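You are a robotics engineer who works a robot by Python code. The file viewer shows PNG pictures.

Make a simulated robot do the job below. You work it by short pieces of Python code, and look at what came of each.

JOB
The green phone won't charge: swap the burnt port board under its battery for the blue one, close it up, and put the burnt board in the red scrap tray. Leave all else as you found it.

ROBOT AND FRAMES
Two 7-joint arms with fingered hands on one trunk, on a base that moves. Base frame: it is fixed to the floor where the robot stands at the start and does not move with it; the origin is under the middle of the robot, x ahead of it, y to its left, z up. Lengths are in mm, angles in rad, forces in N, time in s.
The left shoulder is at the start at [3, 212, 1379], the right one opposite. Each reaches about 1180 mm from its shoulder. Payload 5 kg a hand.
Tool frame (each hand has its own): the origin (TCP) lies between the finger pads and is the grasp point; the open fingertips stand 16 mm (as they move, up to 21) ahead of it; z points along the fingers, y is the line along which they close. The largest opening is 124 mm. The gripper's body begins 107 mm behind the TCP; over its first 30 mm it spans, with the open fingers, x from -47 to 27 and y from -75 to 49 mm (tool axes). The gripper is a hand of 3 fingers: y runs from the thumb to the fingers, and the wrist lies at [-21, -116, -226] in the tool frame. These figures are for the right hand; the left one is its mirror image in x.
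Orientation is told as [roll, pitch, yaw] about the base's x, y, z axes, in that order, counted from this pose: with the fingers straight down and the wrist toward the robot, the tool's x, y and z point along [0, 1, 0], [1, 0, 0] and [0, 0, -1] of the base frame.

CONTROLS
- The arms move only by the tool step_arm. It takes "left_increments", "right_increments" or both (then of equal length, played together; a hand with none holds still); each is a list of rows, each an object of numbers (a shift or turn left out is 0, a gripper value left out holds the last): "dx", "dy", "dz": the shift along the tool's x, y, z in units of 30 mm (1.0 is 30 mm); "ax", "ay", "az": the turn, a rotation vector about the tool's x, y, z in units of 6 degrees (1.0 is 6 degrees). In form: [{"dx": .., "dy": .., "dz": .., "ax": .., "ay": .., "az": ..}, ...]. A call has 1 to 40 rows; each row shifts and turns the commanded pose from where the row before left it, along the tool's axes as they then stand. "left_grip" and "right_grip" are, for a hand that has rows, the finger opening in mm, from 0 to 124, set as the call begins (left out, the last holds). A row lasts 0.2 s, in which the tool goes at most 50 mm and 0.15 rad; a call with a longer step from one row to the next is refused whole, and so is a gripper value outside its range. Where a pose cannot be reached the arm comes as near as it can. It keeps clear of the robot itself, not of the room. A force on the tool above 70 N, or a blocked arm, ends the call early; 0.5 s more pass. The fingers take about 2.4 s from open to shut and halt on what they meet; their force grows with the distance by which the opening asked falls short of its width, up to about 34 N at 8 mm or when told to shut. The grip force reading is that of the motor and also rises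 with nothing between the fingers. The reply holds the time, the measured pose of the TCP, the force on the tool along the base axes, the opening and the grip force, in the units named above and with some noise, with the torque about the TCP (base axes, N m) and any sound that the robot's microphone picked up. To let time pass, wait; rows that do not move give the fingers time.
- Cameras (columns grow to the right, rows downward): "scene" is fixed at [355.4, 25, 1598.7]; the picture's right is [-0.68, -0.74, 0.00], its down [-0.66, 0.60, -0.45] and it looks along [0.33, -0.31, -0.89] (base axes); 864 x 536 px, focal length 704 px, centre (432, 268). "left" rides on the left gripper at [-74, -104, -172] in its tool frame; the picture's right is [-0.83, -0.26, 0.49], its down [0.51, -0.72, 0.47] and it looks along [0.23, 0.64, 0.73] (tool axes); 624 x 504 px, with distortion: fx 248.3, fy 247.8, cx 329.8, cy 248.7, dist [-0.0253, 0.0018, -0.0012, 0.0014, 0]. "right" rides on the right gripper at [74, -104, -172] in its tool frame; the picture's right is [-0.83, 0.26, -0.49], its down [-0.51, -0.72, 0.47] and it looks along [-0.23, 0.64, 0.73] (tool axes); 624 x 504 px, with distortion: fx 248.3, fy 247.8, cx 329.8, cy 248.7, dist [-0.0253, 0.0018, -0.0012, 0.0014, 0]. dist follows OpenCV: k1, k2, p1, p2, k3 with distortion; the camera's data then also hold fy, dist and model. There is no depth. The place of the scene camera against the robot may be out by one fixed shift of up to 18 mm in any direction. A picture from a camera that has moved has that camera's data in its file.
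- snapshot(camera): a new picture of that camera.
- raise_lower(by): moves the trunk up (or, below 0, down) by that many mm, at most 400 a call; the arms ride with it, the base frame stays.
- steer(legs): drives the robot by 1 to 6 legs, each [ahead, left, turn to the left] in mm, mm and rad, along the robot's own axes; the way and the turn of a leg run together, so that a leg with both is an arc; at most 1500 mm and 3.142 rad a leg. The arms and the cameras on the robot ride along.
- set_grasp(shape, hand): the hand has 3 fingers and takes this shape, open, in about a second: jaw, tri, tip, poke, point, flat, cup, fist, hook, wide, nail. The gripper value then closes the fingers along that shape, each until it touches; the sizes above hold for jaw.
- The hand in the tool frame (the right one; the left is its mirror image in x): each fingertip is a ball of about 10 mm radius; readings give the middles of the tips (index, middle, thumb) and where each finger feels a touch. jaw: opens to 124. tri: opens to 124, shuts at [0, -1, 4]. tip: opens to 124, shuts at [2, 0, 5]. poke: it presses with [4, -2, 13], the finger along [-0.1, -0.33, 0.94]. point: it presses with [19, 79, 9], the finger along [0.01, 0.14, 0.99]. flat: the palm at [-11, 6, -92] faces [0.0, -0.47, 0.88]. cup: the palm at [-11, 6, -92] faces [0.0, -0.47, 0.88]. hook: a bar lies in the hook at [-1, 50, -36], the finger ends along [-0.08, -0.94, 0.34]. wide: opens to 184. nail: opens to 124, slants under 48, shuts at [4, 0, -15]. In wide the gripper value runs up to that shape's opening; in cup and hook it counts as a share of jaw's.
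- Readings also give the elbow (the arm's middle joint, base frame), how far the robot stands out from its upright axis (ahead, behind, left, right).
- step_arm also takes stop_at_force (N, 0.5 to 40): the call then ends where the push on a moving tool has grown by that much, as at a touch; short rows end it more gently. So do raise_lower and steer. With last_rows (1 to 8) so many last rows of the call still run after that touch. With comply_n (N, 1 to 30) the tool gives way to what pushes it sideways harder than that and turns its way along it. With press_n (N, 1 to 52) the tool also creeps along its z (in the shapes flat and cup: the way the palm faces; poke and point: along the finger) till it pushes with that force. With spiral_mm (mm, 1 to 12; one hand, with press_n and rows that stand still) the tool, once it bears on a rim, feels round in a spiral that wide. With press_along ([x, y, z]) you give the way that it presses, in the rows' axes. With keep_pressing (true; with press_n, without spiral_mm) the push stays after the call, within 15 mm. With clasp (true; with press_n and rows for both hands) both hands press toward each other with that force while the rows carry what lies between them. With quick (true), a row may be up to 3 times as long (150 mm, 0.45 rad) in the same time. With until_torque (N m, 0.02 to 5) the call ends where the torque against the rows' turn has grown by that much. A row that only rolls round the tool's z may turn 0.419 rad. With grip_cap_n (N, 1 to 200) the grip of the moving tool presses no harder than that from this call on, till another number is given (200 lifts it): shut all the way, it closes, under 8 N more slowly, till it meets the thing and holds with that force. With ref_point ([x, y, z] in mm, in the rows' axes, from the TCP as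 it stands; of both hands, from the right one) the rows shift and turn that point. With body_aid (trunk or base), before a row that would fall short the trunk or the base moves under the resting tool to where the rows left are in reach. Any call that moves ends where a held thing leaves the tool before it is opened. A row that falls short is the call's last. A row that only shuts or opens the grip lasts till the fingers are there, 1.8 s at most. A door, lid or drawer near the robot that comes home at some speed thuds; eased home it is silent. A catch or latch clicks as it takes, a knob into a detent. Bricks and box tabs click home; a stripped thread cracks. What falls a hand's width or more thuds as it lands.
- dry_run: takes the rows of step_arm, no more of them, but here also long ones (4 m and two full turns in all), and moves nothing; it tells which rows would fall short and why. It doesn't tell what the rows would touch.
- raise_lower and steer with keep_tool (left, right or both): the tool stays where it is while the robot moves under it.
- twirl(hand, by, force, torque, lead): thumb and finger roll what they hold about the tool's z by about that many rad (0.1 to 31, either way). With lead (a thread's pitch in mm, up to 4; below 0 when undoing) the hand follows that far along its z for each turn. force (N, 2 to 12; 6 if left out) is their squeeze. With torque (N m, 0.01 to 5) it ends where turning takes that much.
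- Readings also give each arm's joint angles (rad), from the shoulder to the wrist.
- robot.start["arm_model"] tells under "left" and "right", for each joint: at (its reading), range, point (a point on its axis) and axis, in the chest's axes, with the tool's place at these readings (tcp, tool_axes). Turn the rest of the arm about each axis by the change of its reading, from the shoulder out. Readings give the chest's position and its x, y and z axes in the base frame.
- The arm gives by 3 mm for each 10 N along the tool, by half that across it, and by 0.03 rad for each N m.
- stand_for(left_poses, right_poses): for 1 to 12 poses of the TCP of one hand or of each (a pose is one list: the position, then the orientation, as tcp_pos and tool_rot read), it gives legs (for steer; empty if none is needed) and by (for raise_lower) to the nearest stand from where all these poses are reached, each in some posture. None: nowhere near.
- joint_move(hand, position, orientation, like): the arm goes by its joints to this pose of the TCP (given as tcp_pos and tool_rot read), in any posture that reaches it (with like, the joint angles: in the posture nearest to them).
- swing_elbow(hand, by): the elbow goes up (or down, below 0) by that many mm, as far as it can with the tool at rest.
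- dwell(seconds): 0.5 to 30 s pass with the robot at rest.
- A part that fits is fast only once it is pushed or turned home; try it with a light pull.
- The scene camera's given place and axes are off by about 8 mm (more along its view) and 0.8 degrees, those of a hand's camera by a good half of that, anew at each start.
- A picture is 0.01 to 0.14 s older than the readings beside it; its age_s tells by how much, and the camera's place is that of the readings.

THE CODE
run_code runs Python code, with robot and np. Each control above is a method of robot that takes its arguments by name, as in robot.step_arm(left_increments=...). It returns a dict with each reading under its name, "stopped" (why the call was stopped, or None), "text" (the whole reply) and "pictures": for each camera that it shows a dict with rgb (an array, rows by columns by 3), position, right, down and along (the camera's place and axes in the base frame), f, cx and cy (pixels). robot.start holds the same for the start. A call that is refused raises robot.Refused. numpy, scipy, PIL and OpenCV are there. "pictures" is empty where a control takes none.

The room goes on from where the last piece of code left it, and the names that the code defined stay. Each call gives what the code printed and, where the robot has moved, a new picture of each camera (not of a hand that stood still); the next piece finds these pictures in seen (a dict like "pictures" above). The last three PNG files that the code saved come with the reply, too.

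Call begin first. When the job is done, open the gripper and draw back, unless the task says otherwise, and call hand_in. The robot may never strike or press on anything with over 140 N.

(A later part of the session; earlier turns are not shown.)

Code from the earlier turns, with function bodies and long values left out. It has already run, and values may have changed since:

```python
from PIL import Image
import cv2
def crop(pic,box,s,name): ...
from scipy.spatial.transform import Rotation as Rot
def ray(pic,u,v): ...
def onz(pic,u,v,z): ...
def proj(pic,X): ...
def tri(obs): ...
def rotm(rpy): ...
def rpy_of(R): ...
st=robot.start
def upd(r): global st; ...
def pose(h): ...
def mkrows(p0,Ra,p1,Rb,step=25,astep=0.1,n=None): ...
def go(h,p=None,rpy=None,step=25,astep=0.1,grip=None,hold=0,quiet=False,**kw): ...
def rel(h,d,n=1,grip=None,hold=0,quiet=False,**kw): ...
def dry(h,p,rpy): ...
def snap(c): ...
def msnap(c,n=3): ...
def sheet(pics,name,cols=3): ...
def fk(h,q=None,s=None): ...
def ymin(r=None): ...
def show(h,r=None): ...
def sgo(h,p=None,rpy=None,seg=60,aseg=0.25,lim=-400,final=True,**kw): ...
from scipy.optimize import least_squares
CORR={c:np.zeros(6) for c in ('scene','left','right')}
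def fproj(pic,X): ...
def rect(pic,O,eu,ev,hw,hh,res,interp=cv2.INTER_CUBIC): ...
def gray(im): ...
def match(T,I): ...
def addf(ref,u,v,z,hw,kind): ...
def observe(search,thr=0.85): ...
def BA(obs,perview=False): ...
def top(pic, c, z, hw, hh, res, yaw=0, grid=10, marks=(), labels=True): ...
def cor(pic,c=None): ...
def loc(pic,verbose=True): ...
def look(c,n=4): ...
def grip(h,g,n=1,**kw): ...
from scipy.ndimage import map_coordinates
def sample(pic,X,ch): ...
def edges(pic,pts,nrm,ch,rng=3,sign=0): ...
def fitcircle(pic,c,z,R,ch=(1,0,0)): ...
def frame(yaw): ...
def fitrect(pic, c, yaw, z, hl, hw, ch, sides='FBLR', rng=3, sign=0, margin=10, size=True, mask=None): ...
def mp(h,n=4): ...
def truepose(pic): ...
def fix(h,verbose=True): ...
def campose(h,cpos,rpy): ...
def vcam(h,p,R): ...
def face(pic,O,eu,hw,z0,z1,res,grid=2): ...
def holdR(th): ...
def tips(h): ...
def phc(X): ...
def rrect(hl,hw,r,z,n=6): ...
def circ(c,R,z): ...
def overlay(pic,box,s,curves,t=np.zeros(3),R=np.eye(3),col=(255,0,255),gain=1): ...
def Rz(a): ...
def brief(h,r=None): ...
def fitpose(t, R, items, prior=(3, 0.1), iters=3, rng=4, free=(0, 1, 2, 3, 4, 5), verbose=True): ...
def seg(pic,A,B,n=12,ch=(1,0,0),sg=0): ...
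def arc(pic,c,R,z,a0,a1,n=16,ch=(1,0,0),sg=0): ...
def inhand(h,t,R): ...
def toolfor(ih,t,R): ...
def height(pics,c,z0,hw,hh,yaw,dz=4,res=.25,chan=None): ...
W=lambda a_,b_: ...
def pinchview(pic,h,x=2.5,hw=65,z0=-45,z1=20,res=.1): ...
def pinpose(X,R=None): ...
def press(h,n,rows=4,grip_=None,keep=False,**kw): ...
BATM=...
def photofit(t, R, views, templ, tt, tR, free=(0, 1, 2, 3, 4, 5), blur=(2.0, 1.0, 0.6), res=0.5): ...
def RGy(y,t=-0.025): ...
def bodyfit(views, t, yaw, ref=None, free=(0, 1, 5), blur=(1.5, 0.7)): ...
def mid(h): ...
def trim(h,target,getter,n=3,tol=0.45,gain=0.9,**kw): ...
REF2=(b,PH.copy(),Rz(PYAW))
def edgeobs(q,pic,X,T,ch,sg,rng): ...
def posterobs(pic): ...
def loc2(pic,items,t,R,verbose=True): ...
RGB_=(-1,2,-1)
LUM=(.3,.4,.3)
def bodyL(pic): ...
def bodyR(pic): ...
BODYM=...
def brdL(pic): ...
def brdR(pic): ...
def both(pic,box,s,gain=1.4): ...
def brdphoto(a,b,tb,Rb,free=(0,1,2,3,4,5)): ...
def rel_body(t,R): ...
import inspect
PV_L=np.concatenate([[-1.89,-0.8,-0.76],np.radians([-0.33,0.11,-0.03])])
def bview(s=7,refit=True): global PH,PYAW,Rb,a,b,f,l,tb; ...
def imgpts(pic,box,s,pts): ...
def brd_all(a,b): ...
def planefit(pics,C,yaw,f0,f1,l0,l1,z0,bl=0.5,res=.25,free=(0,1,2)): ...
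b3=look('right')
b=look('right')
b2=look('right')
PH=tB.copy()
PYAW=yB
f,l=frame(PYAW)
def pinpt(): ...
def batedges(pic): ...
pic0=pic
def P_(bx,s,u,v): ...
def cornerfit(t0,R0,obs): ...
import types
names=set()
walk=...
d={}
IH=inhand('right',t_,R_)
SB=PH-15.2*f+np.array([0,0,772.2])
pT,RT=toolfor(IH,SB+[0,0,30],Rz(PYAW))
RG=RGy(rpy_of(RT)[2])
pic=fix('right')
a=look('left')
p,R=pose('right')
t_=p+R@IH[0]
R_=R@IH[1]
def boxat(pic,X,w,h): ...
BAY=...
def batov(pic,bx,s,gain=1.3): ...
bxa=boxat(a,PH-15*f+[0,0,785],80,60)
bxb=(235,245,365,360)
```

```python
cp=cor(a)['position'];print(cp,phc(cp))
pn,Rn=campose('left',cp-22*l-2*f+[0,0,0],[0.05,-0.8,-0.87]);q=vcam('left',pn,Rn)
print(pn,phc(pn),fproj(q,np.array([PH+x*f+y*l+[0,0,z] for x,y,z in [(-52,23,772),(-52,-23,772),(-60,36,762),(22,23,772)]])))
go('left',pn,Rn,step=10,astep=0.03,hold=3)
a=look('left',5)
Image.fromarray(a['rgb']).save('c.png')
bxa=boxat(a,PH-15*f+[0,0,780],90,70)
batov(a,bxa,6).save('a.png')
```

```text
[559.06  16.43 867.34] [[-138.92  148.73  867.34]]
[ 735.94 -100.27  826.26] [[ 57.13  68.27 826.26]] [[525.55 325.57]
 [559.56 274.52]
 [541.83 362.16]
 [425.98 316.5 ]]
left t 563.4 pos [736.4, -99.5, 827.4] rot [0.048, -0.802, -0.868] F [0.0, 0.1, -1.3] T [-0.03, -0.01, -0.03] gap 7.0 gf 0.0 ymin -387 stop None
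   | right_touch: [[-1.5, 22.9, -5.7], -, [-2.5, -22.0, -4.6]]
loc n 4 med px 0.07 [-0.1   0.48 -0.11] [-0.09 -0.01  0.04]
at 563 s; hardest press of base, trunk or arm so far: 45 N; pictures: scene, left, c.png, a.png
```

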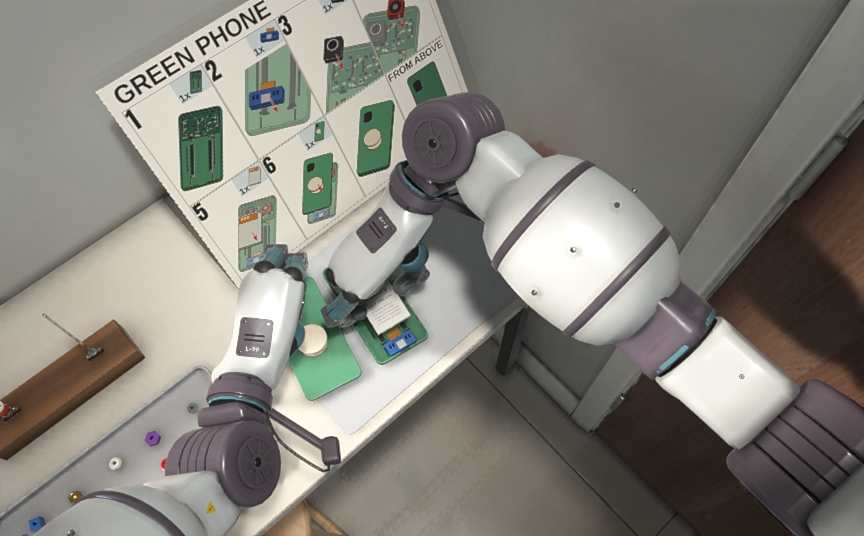

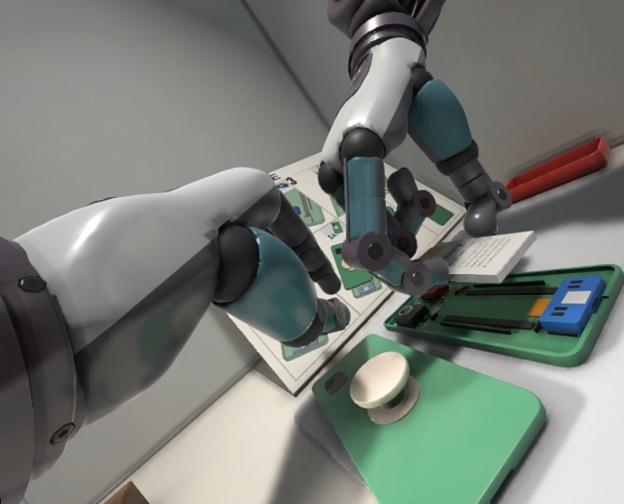

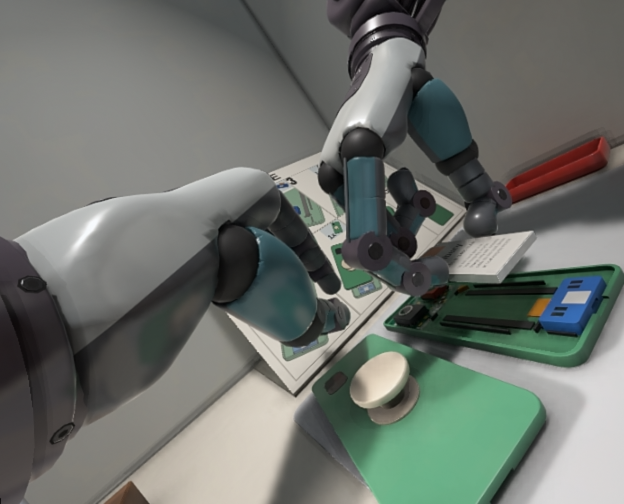

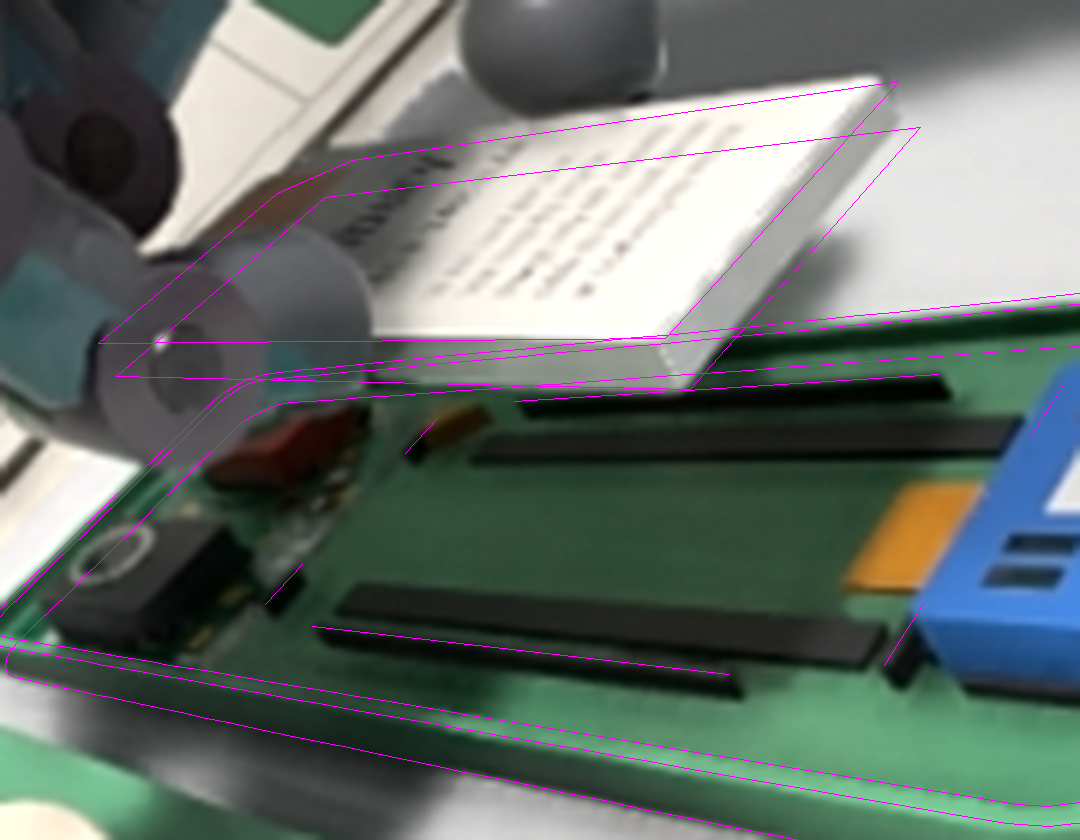

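```python
def bodyA(pic): return [seg(pic,(-66,36.75,761.6),(0,36.75,761.6),20,ch=RGB_),seg(pic,(-66,36.75,768),(0,36.75,768),20,ch=LUM),seg(pic,(-76.2,28,761.6),(-76.2,-26,761.6),16,ch=RGB_),seg(pic,(-74.1,28,768),(-74.1,20,768),6,ch=LUM),seg(pic,(-68,-36.75,768),(-56,-36.75,768),8,ch=RGB_)]
def bodyB(pic): return [seg(pic,(-66,-36.75,761.6),(-35,-36.75,761.6),16,ch=RGB_),seg(pic,(-76.2,28,768),(-76.2,10,768),8,ch=RGB_),seg(pic,(-76.2,-10,768),(-76.2,-28,768),8,ch=RGB_),seg(pic,(-68,36.75,768),(-57,36.75,768),8,ch=RGB_)]
def batA(a): return [seg(a,(-36.7,-18,0),(-36.7,18,0),ch=LUM),seg(a,(-36.7,-18,-5.2),(-36.7,18,-5.2),ch=LUM),seg(a,(-34,22.8,0),(-10,22.8,0),ch=LUM),seg(a,(-34,22.8,-5.2),(-12,22.8,-5.2),ch=LUM),seg(a,(-34,-22.8,0),(-18,-22.8,0),ch=LUM)]
def batB(b): return [seg(b,(-36.7,-18,0),(-36.7,18,0),ch=(0,0,1)),seg(b,(-34,22.8,0),(-12,22.8,0),ch=(1,0,0)),seg(b,(-34,-22.8,0),(-16,-22.8,0),ch=LUM)]
def batview(d=np.zeros(3),rng=3,reg=True):
    global a,b,t_,R_
    a=msnap('left',5);a['pv']=PV_L.copy();b=fix('right',False)
    loc2(b,bodyB(b),PH,Rz(PYAW))
    t_,R_=fitpose(t_+d,R_,batA(a)+batB(b),rng=rng,iters=4);rel_body(t_,R_)
    print('near top corners',phc(np.array([[-36.7,22.8,0],[-36.7,-22.8,0]])@R_.T+t_).tolist())
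    batov(a,(420,235,600,360),6,1.2).save('a.png');batov(b,(255,245,375,355),8,1.0).save('b.png')
loc2(a,bodyA(a),PH,Rz(PYAW));PV_L=a['pv'].copy()
rel('right',[0,0,-22],n=6,hold=3)
p,R=pose('right');t_=p+R@IH[0];R_=R@IH[1]
batview(rng=4)
```

```text
loc2 [-0.37 -0.84 -1.09] [-0.3   0.02  0.13] edge res px [-0.29, 0.26, 0.13, -0.17, -0.06]
right t 565.3 pos [650.6, -154.6, 777.0] rot [0.001, -0.021, 1.393] F [0.2, 0.4, 0.0] T [-0.01, 0.01, 0.02] gap 37.5 gf 16.1 ymin -384 stop None
   | right_touch: [[-2.0, 22.7, -7.2], -, [-2.5, -22.5, -5.2]]
loc2 [-0.14  0.26 -4.42] [ 0.05 -0.07 -0.05] edge res px [0.02, 0.03, -0.03, -0.03]
pose [ 651.48 -155.92  784.34] [0.0012, -0.1421, -0.1904] med px 0.19
in body [-15.04  -2.6  784.34] [0.001, -0.142, 0.003]
near top corners [[-51.45492168550374, 20.080172420473474, 779.1705283779321], [-51.29497242221672, -25.519515089119817, 779.1165352244977]]
at 565 s; hardest press of base, trunk or arm so far: 45 N; pictures: scene, right, a.png, b.png
```

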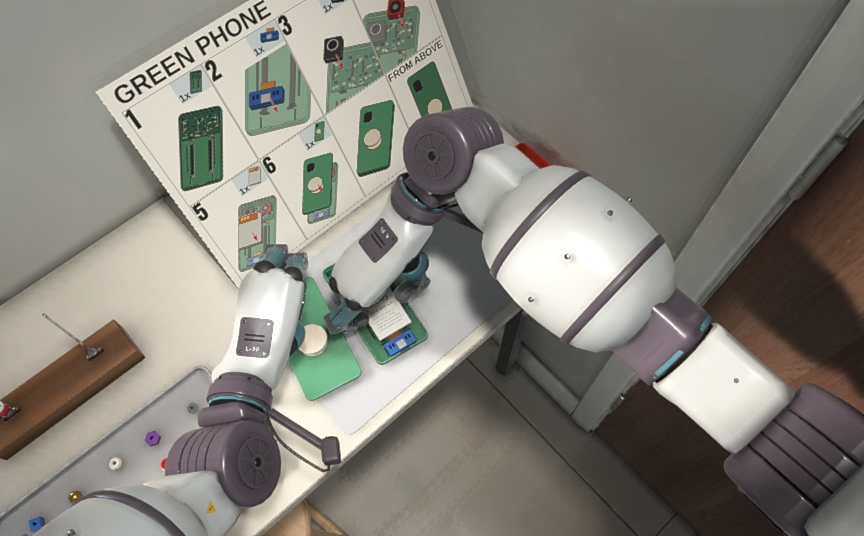

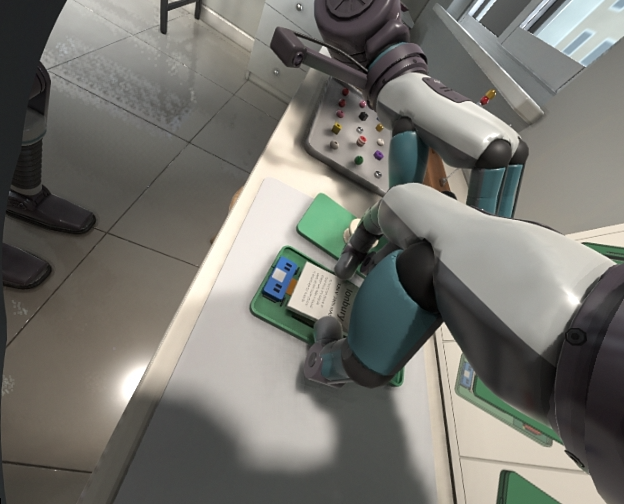

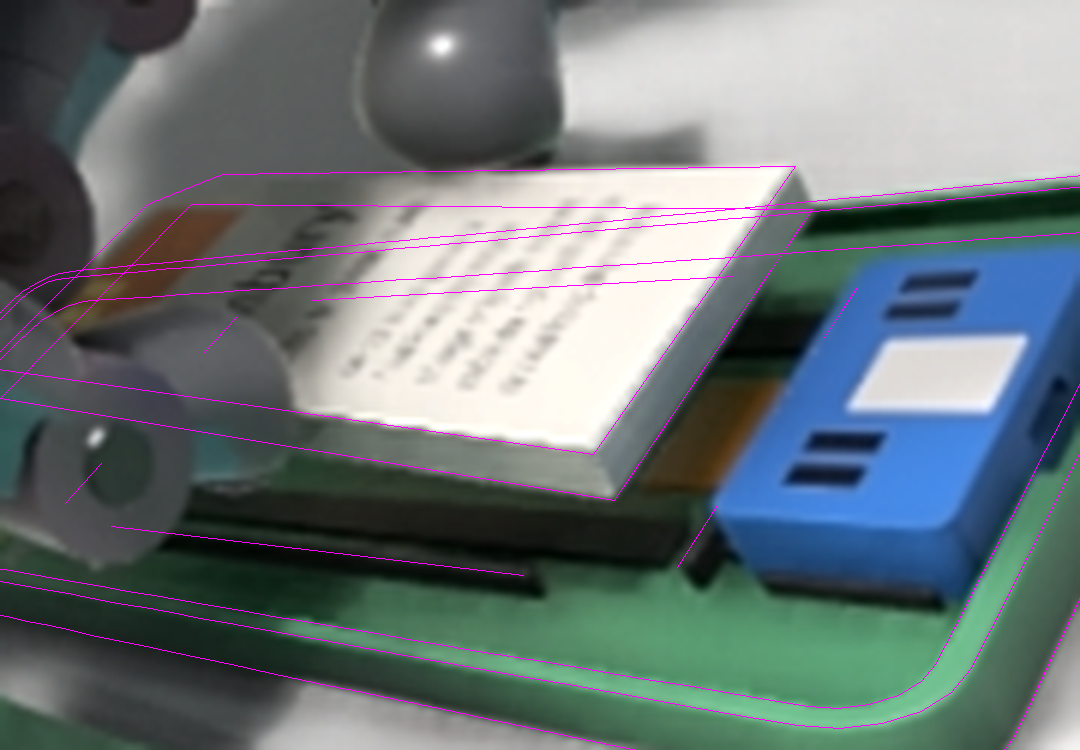

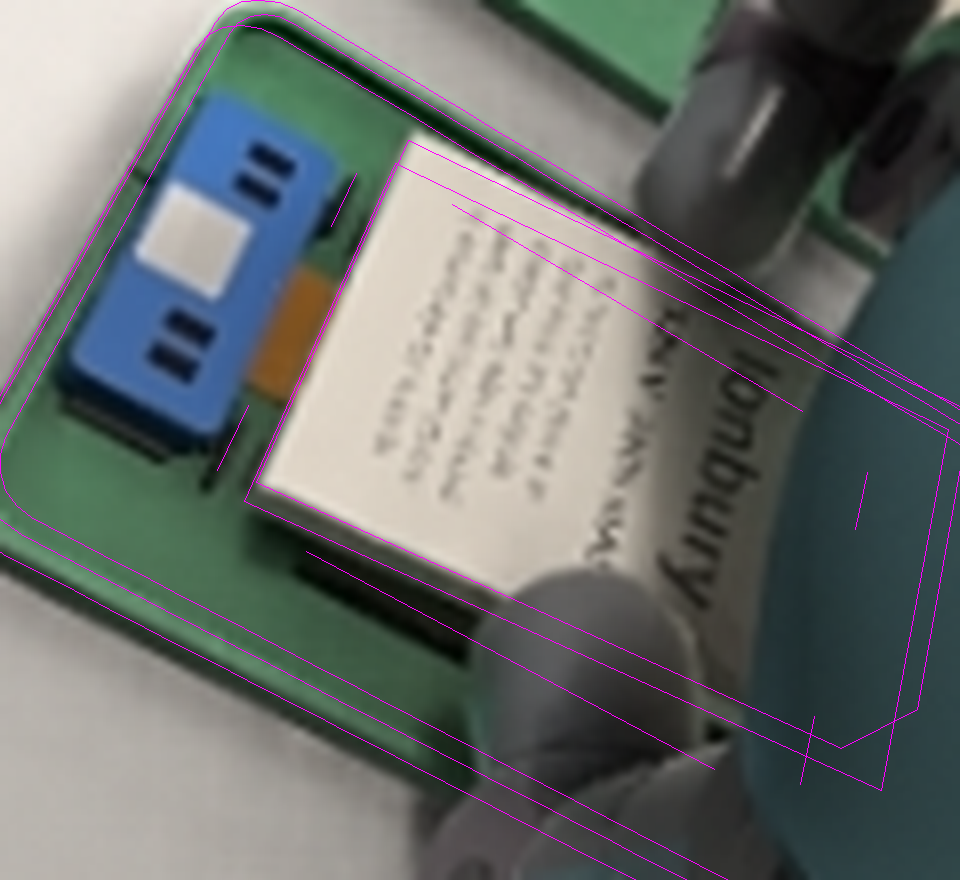

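```python
# reference: b3 (board seated, body whole in view)
tR_,yR_=bodyfit([(b3,(28,70,-30,30),767),(b3,(-40,20,-30,30),765.6)],PH,PYAW,REF2)
REF3=(b3,tR_,Rz(yR_))
def regcam(pic,patches,ref=REF3,blur=(1.0,0.6),free=(3,4),verbose=True):
    refp,rt,rR=ref;res=.3;c0=CORR[pic['cam']]
    gi=lambda p_:np.log(p_['rgb'].astype(float)@[.3,.4,.3]+15)
    G=gi(pic);Gr=gi(refp)
    for bl in blur:
        dat=[]
        def samp(q,img,X):
            uv=fproj(q,X);v=map_coordinates(img,[uv[...,1],uv[...,0]],order=1,mode='nearest').astype(np.float32)
            v=cv2.GaussianBlur(v,(0,0),bl/res)-cv2.GaussianBlur(v,(0,0),4*bl/res);return (v/v.std()).ravel()
        for (f0,f1,l0,l1),z in patches:
            F_,L_=np.meshgrid(np.arange(f0,f1,res),np.arange(l0,l1,res),indexing='ij');X=np.stack([F_,L_,0*F_+z],-1)
            dat.append((X@Rz(PYAW).T+PH,samp(cor(refp),Gr,X@rR.T+rt)))
        sc=np.array([1,1,1,.005,.005,.005])
        def rs(x):
            y=np.zeros(6);y[list(free)]=x;q=cor(pic,c0+pic['pv']+y*sc)
            return np.concatenate([samp(q,G,X)-T_ for X,T_ in dat])
        r=least_squares(rs,np.zeros(len(free)),jac=lambda x:np.stack([(rs(x+e*.1)-rs(x-e*.1))/.2 for e in np.eye(len(free))],1),loss='soft_l1',max_nfev=20)
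        y=np.zeros(6);y[list(free)]=r.x;pic['pv']=pic['pv']+y*sc
        if verbose:print('reg',np.round(r.x,2),'rms %.2f'%r.fun.std())
BP=[((-71.5,-58,-16,16),772.1)]
b=loc(b);print('tcp',phc(truepose(b)[0]))
a['pv']=PV_L.copy()
for stage in range(2):
    t1,R1=fitpose(t_,R_,batA(a)+batB(b),rng=3,iters=4);rel_body(t1,R1)
    print('near top corners',phc(np.array([[-36.7,22.8,0],[-36.7,-22.8,0]])@R1.T+t1).round(2).tolist())
    if stage==0: regcam(b,BP);regcam(a,BP)
t_,R_=t1,R1
batov(a,(420,235,600,360),6,1.2).save('a.png');batov(b,(255,245,375,355),8,1.0).save('b.png')
```

```text
fit [ 666.69 -156.3     0.  ] yaw -0.1930 rms 0.43
loc: only 0
tcp [[-14.15  -2.01 778.17]]
pose [ 650.88 -154.47  785.12] [0.0083, -0.1389, -0.1859] med px 0.20
in body [-15.91  -1.3  785.12] [0.008, -0.139, 0.008]
near top corners [[-52.46, 21.21, 780.23], [-52.05, -24.38, 779.85]]
reg [ 0.48 -1.21] rms 0.10
reg [ 0.01 -0.  ] rms 0.13
reg [-0.78 -0.09] rms 0.21
reg [-0.01 -0.02] rms 0.23
pose [ 651.11 -154.21  784.49] [0.0095, -0.1346, -0.1839] med px 0.16
in body [-15.73  -0.99 784.49] [0.009, -0.135, 0.01]
near top corners [[-52.35, 21.44, 779.78], [-51.84, -24.15, 779.36]]
at 565 s; hardest press of base, trunk or arm so far: 45 N; pictures: a.png, b.png
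```

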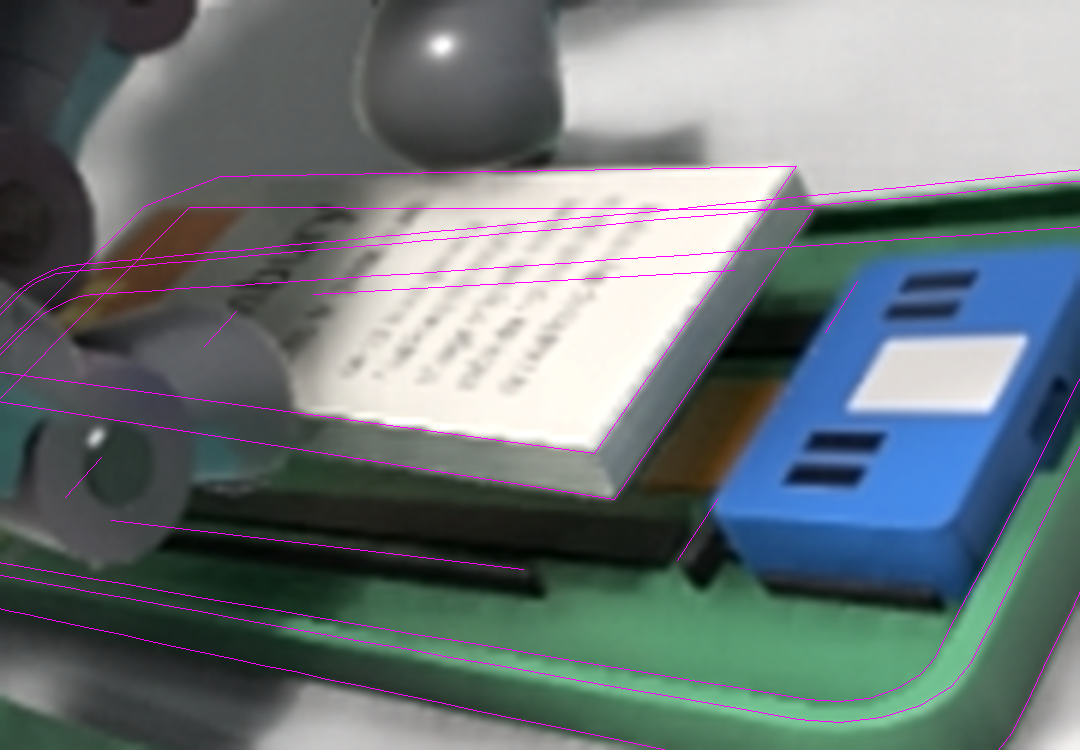

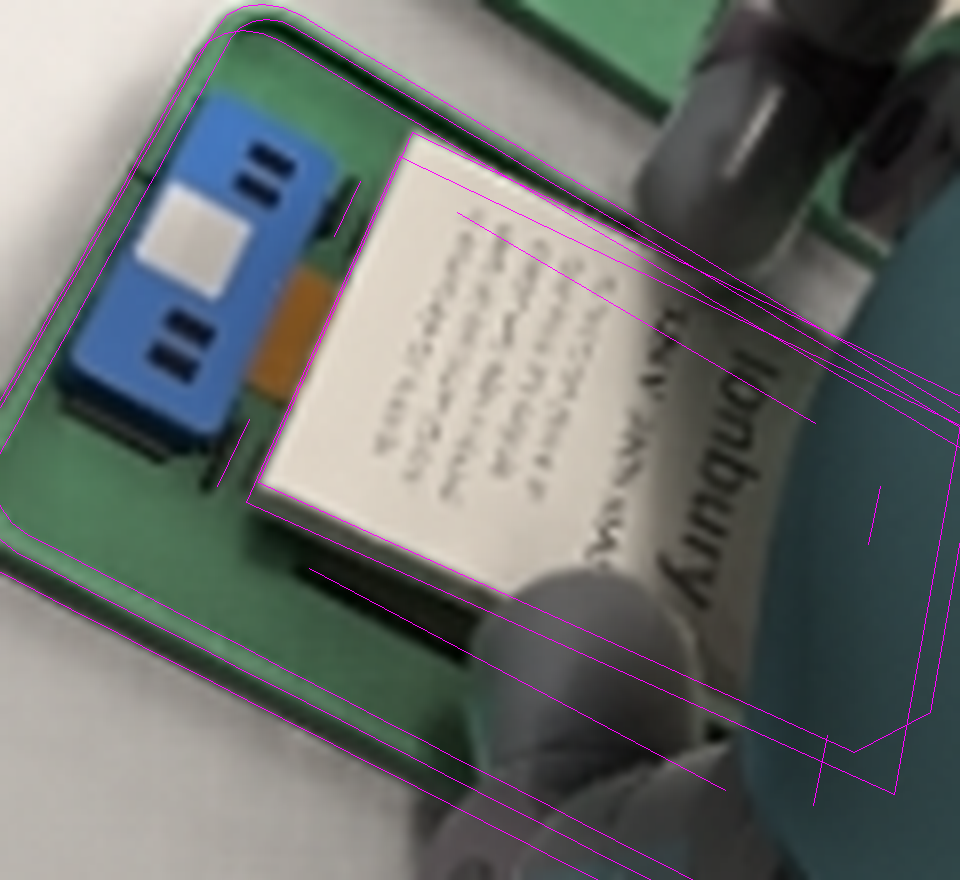

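```python
def ribs(pic,t,R,z=766.6):
    q=cor(pic);G=pic['rgb'].astype(float)[...,1];out={}
    def prof(c,n,tn,half):
        s=np.arange(-2.0,2.01,.05);u=np.linspace(-half,half,15)
        X=np.array(c)[None,None]+s[:,None,None]*np.array(n)+u[None,:,None]*np.array(tn)
        uv=fproj(q,X@R.T+t);v=map_coordinates(G,[uv[...,1],uv[...,0]],order=3,mode='nearest').mean(1)
        w=np.clip(np.minimum(v[:25].max(),v[-25:].max())-v,0,None);w=np.clip(w-.3*w.max(),0,None);return round(float(np.dot(c,n)+(w*s).sum()/w.sum()),2)
    out['sideL']=prof([-15,24,z],[0,1,0],[1,0,0],20);out['sideR']=prof([-15,-24,z],[0,1,0],[1,0,0],20)
    out['nearL']=prof([-53.4,19,z],[1,0,0],[0,1,0],.7);out['nearR']=prof([-53.4,-19,z],[1,0,0],[0,1,0],.7)
    out['farL']=prof([22.2,16.5,z],[1,0,0],[0,1,0],2.5)
    print('cam',np.round(R.T@(q['position']-t)),out)
t0_,y0_=bodyfit([(pic0,(28,70,-30,30),767),(pic0,(-40,20,-30,30),765.6)],PH,PYAW,REF2)
t2_,y2_=bodyfit([(b2,(28,70,-30,30),767),(b2,(-30,20,-30,30),765.6)],PH,PYAW,REF2)
for pc,t,R in [REF3,REF2,(pic0,t0_,Rz(y0_))]: ribs(pc,t,R)
ims=[top(pc,t,766.6,32,50,0.125,Rot.from_matrix(R).as_euler('xyz')[2],10) if False else top(pc,t-15*R[:,0],766.6,32,50,0.125,Rot.from_matrix(R).as_euler('xyz')[2],10) for pc,t,R in [REF3,REF2,(pic0,t0_,Rz(y0_))]]
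sheet(ims,'a.png',3)
```

```text
fit [ 666.9  -156.02    0.  ] yaw -0.1884 rms 0.47
fit [ 666.45 -156.09    0.  ] yaw -0.1853 rms 0.55
cam [-109.  -37.  976.] {'sideL': 23.86, 'sideR': -23.8, 'nearL': -54.06, 'nearR': -54.22, 'farL': 21.73}
cam [-51. -32. 996.] {'sideL': 23.9, 'sideR': -23.84, 'nearL': -53.41, 'nearR': -53.38, 'farL': 22.33}
cam [-47. -69. 935.] {'sideL': 23.69, 'sideR': -23.99, 'nearL': -54.12, 'nearR': -53.61, 'farL': 22.23}
at 565 s; hardest press of base, trunk or arm so far: 45 N; pictures: a.png
```

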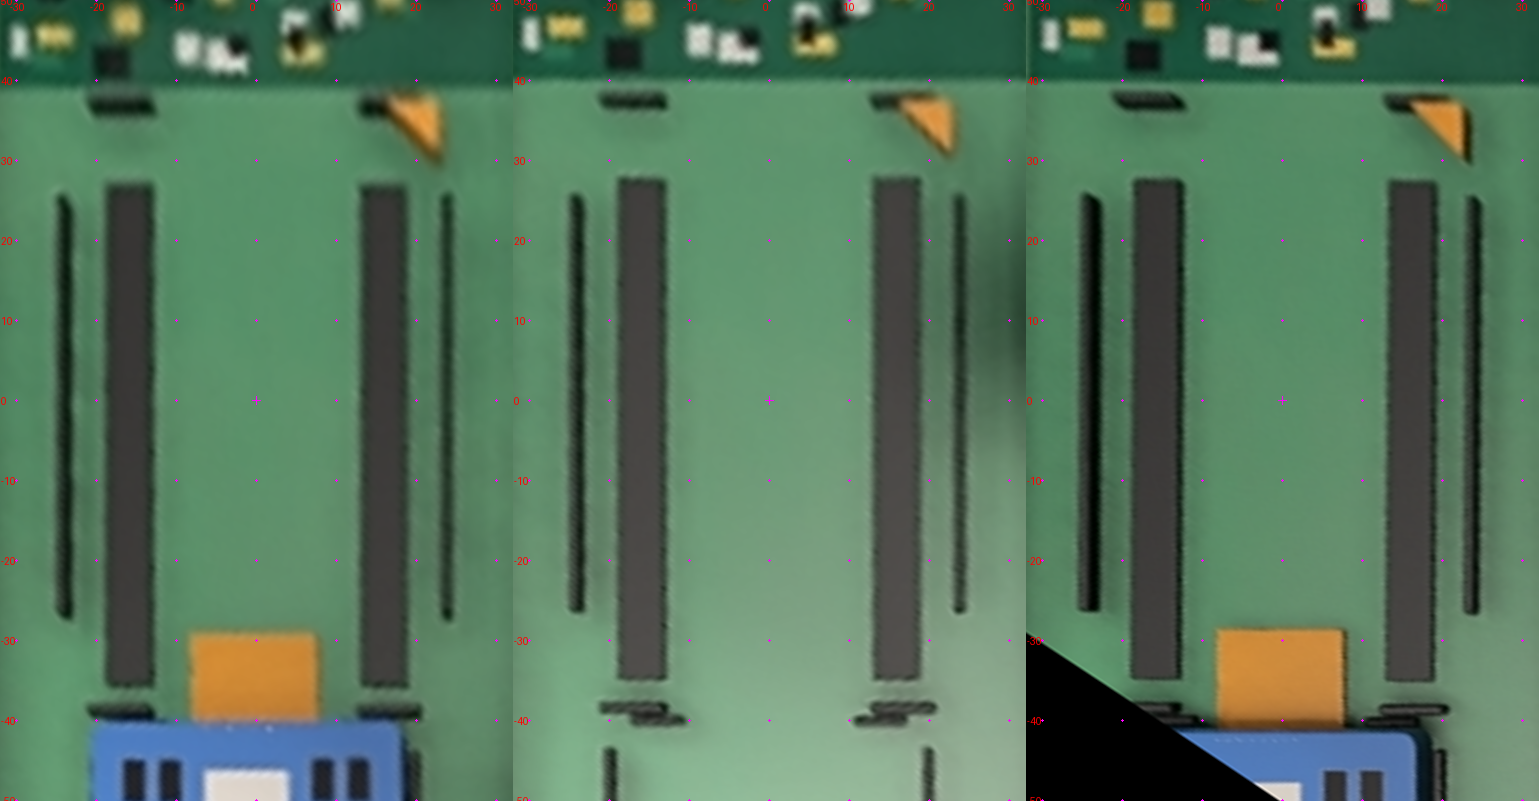

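```python
PV_L=a['pv'].copy()
def batview(d=np.zeros(3),rng=3):
    global a,b,t_,R_
    a=msnap('left',5);a['pv']=PV_L.copy();b=msnap('right',5);b['pv']=np.zeros(6)
    regcam(b,BP,blur=(1.5,0.6),verbose=False);regcam(a,BP,verbose=False);print('pv',np.degrees(a['pv'][3:5]-PV_L[3:5]),np.degrees(b['pv'][3:5]))
    t_,R_=fitpose(t_+d,R_,batA(a)+batB(b),rng=rng,iters=4);rel_body(t_,R_)
    print('near top corners',phc(np.array([[-36.7,22.8,0],[-36.7,-22.8,0]])@R_.T+t_).round(2).tolist())
    batov(a,(420,235,600,360),6,1.2).save('a.png');batov(b,(255,245,375,355),8,1.0).save('b.png')
BAY=[np.array(c,float) for c in ([[-42,24,767],[10.5,24,767]],[[-42,-23.8,767],[10.5,-23.8,767]],[[-53.95,12.5,767],[-53.95,20.8,767]],[[-53.95,-12.5,767],[-53.95,-20.8,767]],[[22.05,12.5,767],[22.05,20.8,767]],[[22.05,-12.5,767],[22.05,-20.8,767]])]
d=1.1*l-0.5*f+np.array([0,0,-4.5])
p,R=pose('right');go('right',p+d,Rz(-0.01)@R,step=1.2,hold=3,stop_at_force=4)
batview(d)
```

```text
right t 566.9 pos [650.6, -153.7, 772.8] rot [0.002, -0.02, 1.385] F [0.0, 0.0, 0.1] T [-0.03, -0.04, -0.02] gap 37.5 gf 16.0 ymin -383 stop None
   | right_touch: [[-2.5, 22.8, -6.6], -, [-2.8, -23.0, -5.3]]
pv [-0.01 -0.01] [-0.1   0.09]
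pose [ 651.32 -152.5   780.64] [0.0049, -0.1387, -0.1619] med px 0.20
in body [-15.85   0.73 780.64] [0.005, -0.139, 0.032]
near top corners [[-52.93, 22.36, 775.68], [-51.44, -23.22, 775.46]]
at 567 s; hardest press of base, trunk or arm so far: 45 N; pictures: scene, right, a.png, b.png
```

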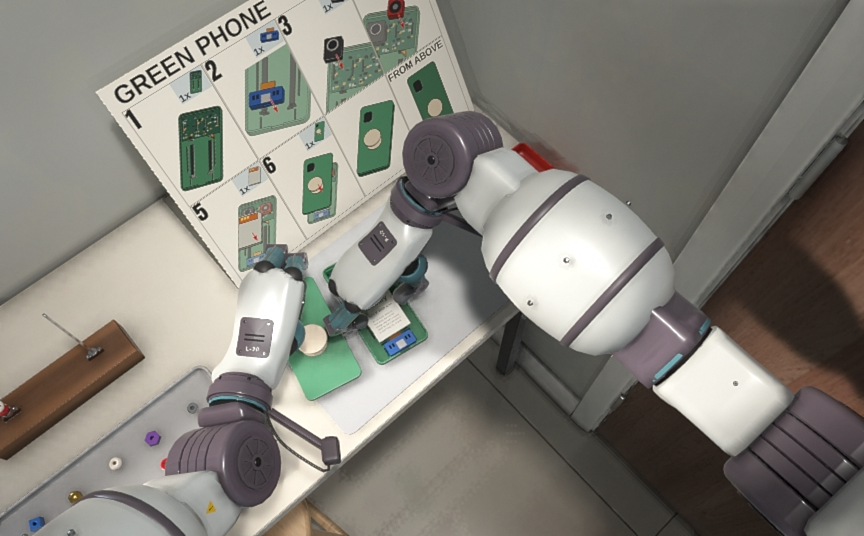

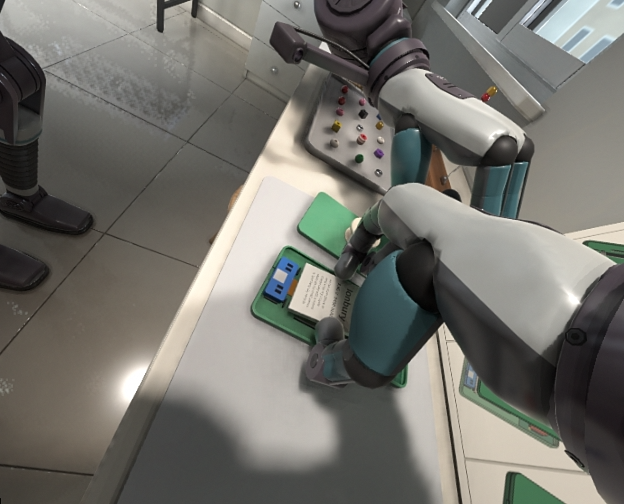

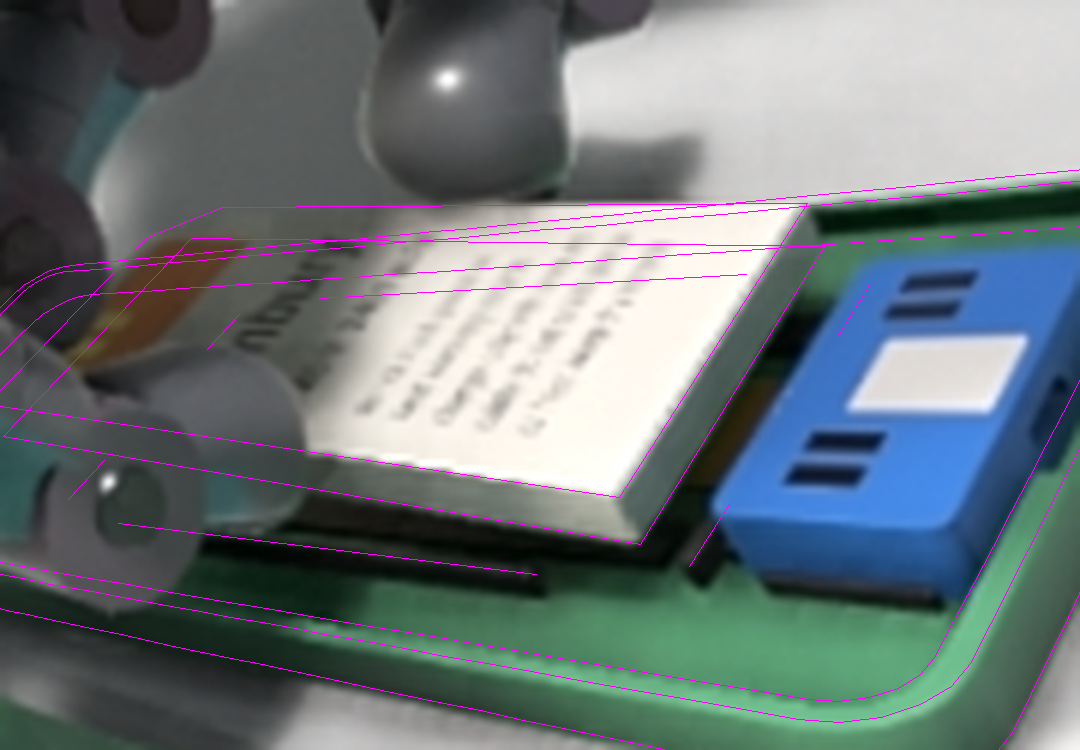

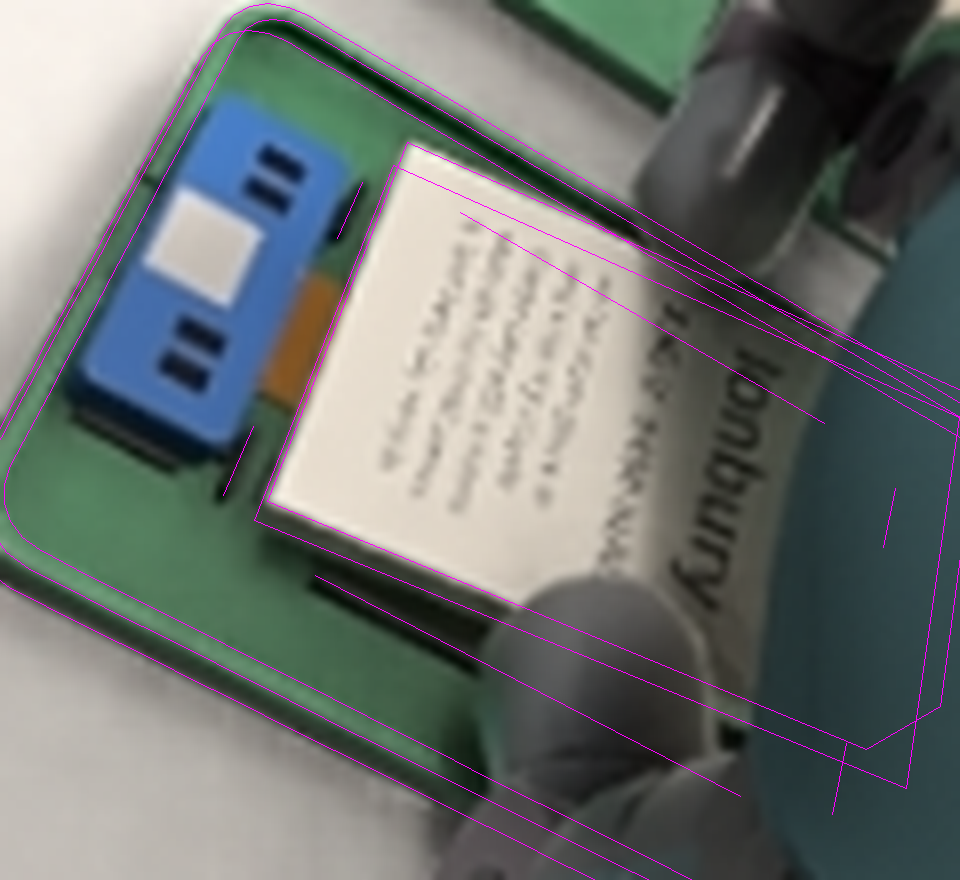

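```python
upd(robot.dwell(seconds=1.0));print(st['right_fingertips']);batview()
upd(robot.dwell(seconds=1.0));print(st['right_fingertips']);batview()
```

```text
[[4.3, 29.6, -14.2], [-12.7, -1.8, -70.7], [2.2, -31.5, -16.1]]
pv [0.01 0.01] [-0.08  0.1 ]
pose [ 651.26 -152.56  780.68] [0.0049, -0.1402, -0.1621] med px 0.20
in body [-15.91   0.65 780.68] [0.005, -0.14, 0.032]
near top corners [[-52.97, 22.29, 775.67], [-51.49, -23.29, 775.45]]
[[4.3, 29.6, -14.2], [-12.7, -1.8, -70.7], [3.1, -30.8, -15.9]]
pv [0.01 0.  ] [-0.08  0.1 ]
pose [ 650.64 -152.45  780.73] [0.004, -0.1333, -0.1888] med px 0.25
in body [-16.54   0.64 780.73] [0.004, -0.133, 0.005]
near top corners [[-53.04, 23.25, 775.94], [-52.78, -22.35, 775.76]]
at 569 s; hardest press of base, trunk or arm so far: 45 N; pictures: scene, a.png, b.png
```

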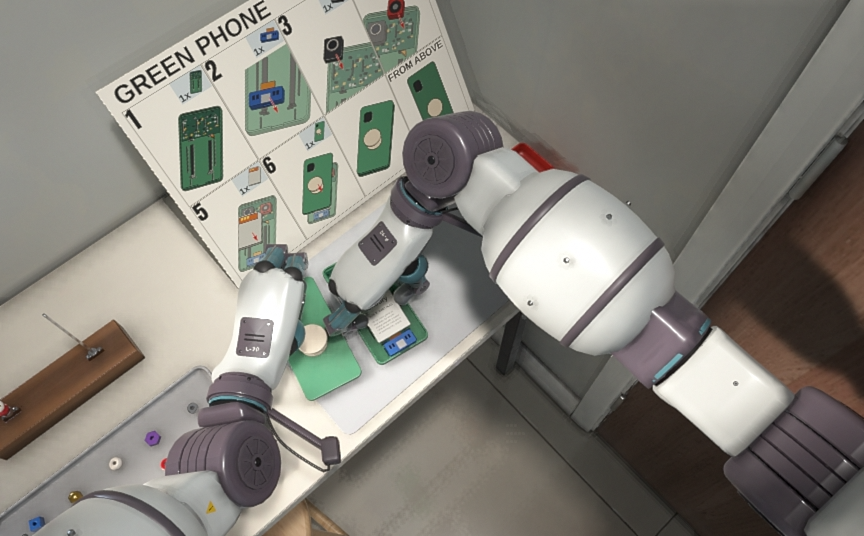

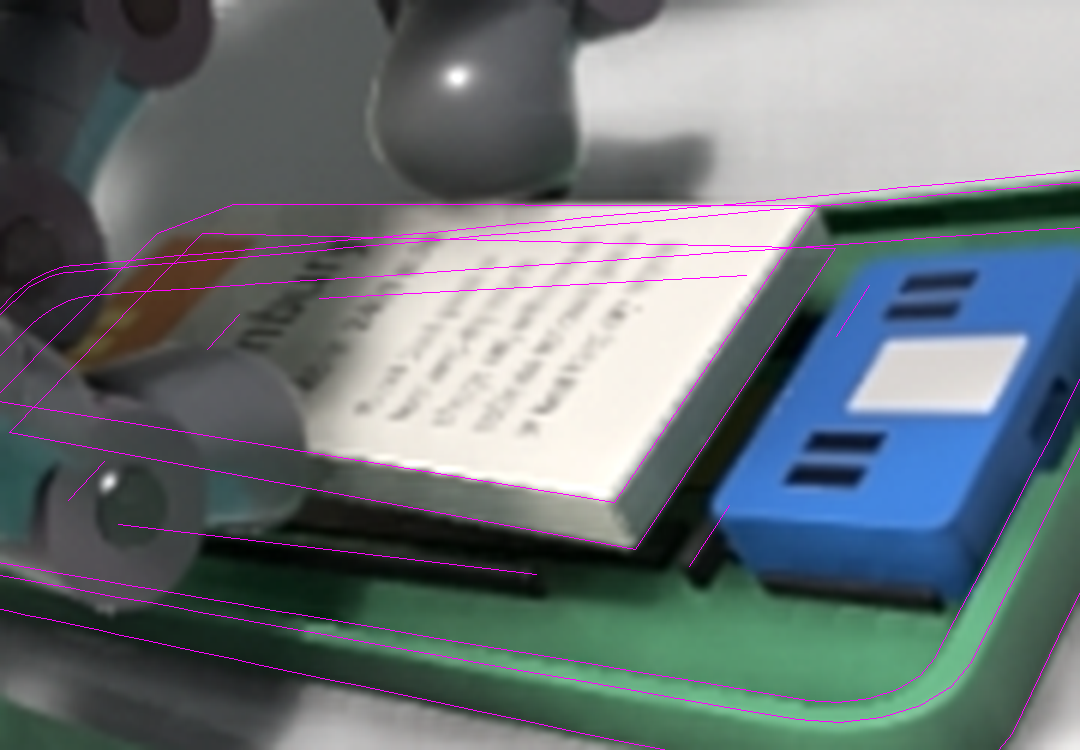

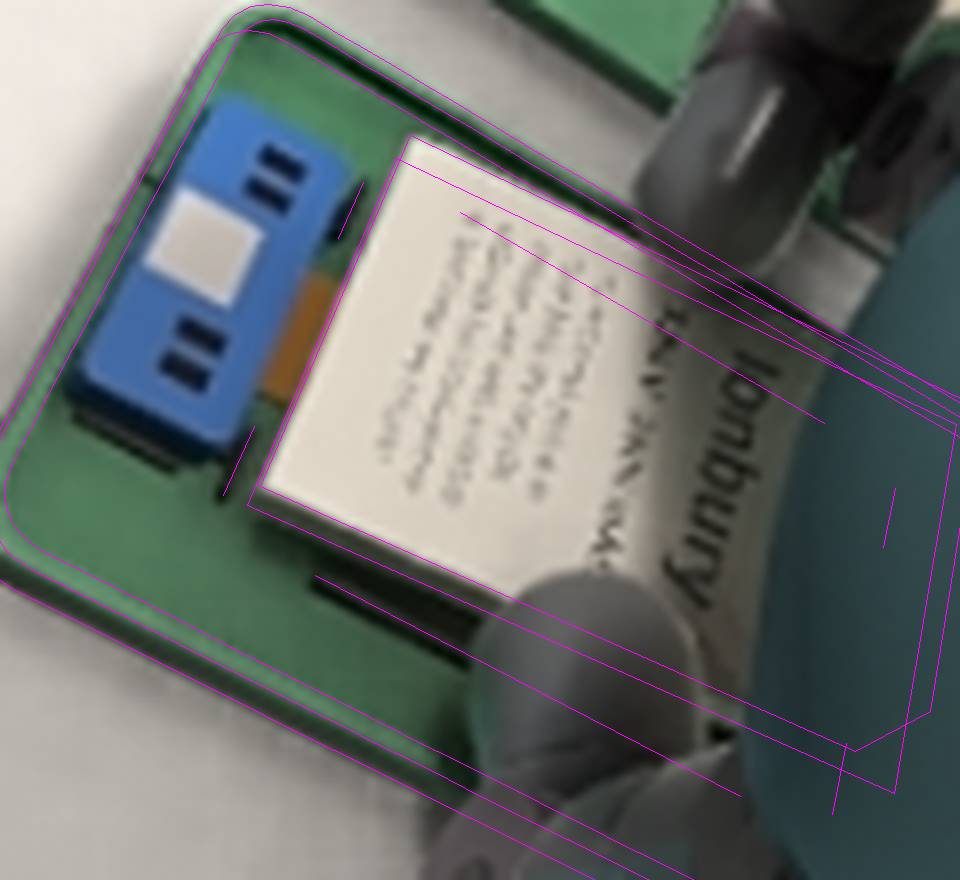

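```python
d=-0.5*l+0.2*f+np.array([0,0,-5.0])
rel('right',d,n=5,hold=3,stop_at_force=4);print(st['right_fingertips'])
batview(d)
```

```text
right t 570.7 pos [651.4, -152.7, 767.6] rot [0.002, -0.02, 1.385] F [-1.1, 0.5, -1.1] T [0.0, -0.01, 0.03] gap 37.6 gf 15.8 ymin -382 stop None
   | right_touch: [[-1.6, 23.1, -5.6], -, [-1.7, -23.9, -5.8]]
[[4.3, 29.6, -14.2], [-12.7, -1.8, -70.7], [3.1, -30.8, -15.9]]
pv [0.   0.01] [-0.21 -0.13]
pose [ 650.92 -152.49  775.62] [-0.0035, -0.1207, -0.1865] med px 0.21
in body [-16.25   0.66 775.62] [-0.004, -0.121, 0.007]
near top corners [[-52.83, 23.19, 771.12], [-52.52, -22.4, 771.28]]
at 571 s; hardest press of base, trunk or arm so far: 45 N; pictures: scene, right, a.png, b.png
```

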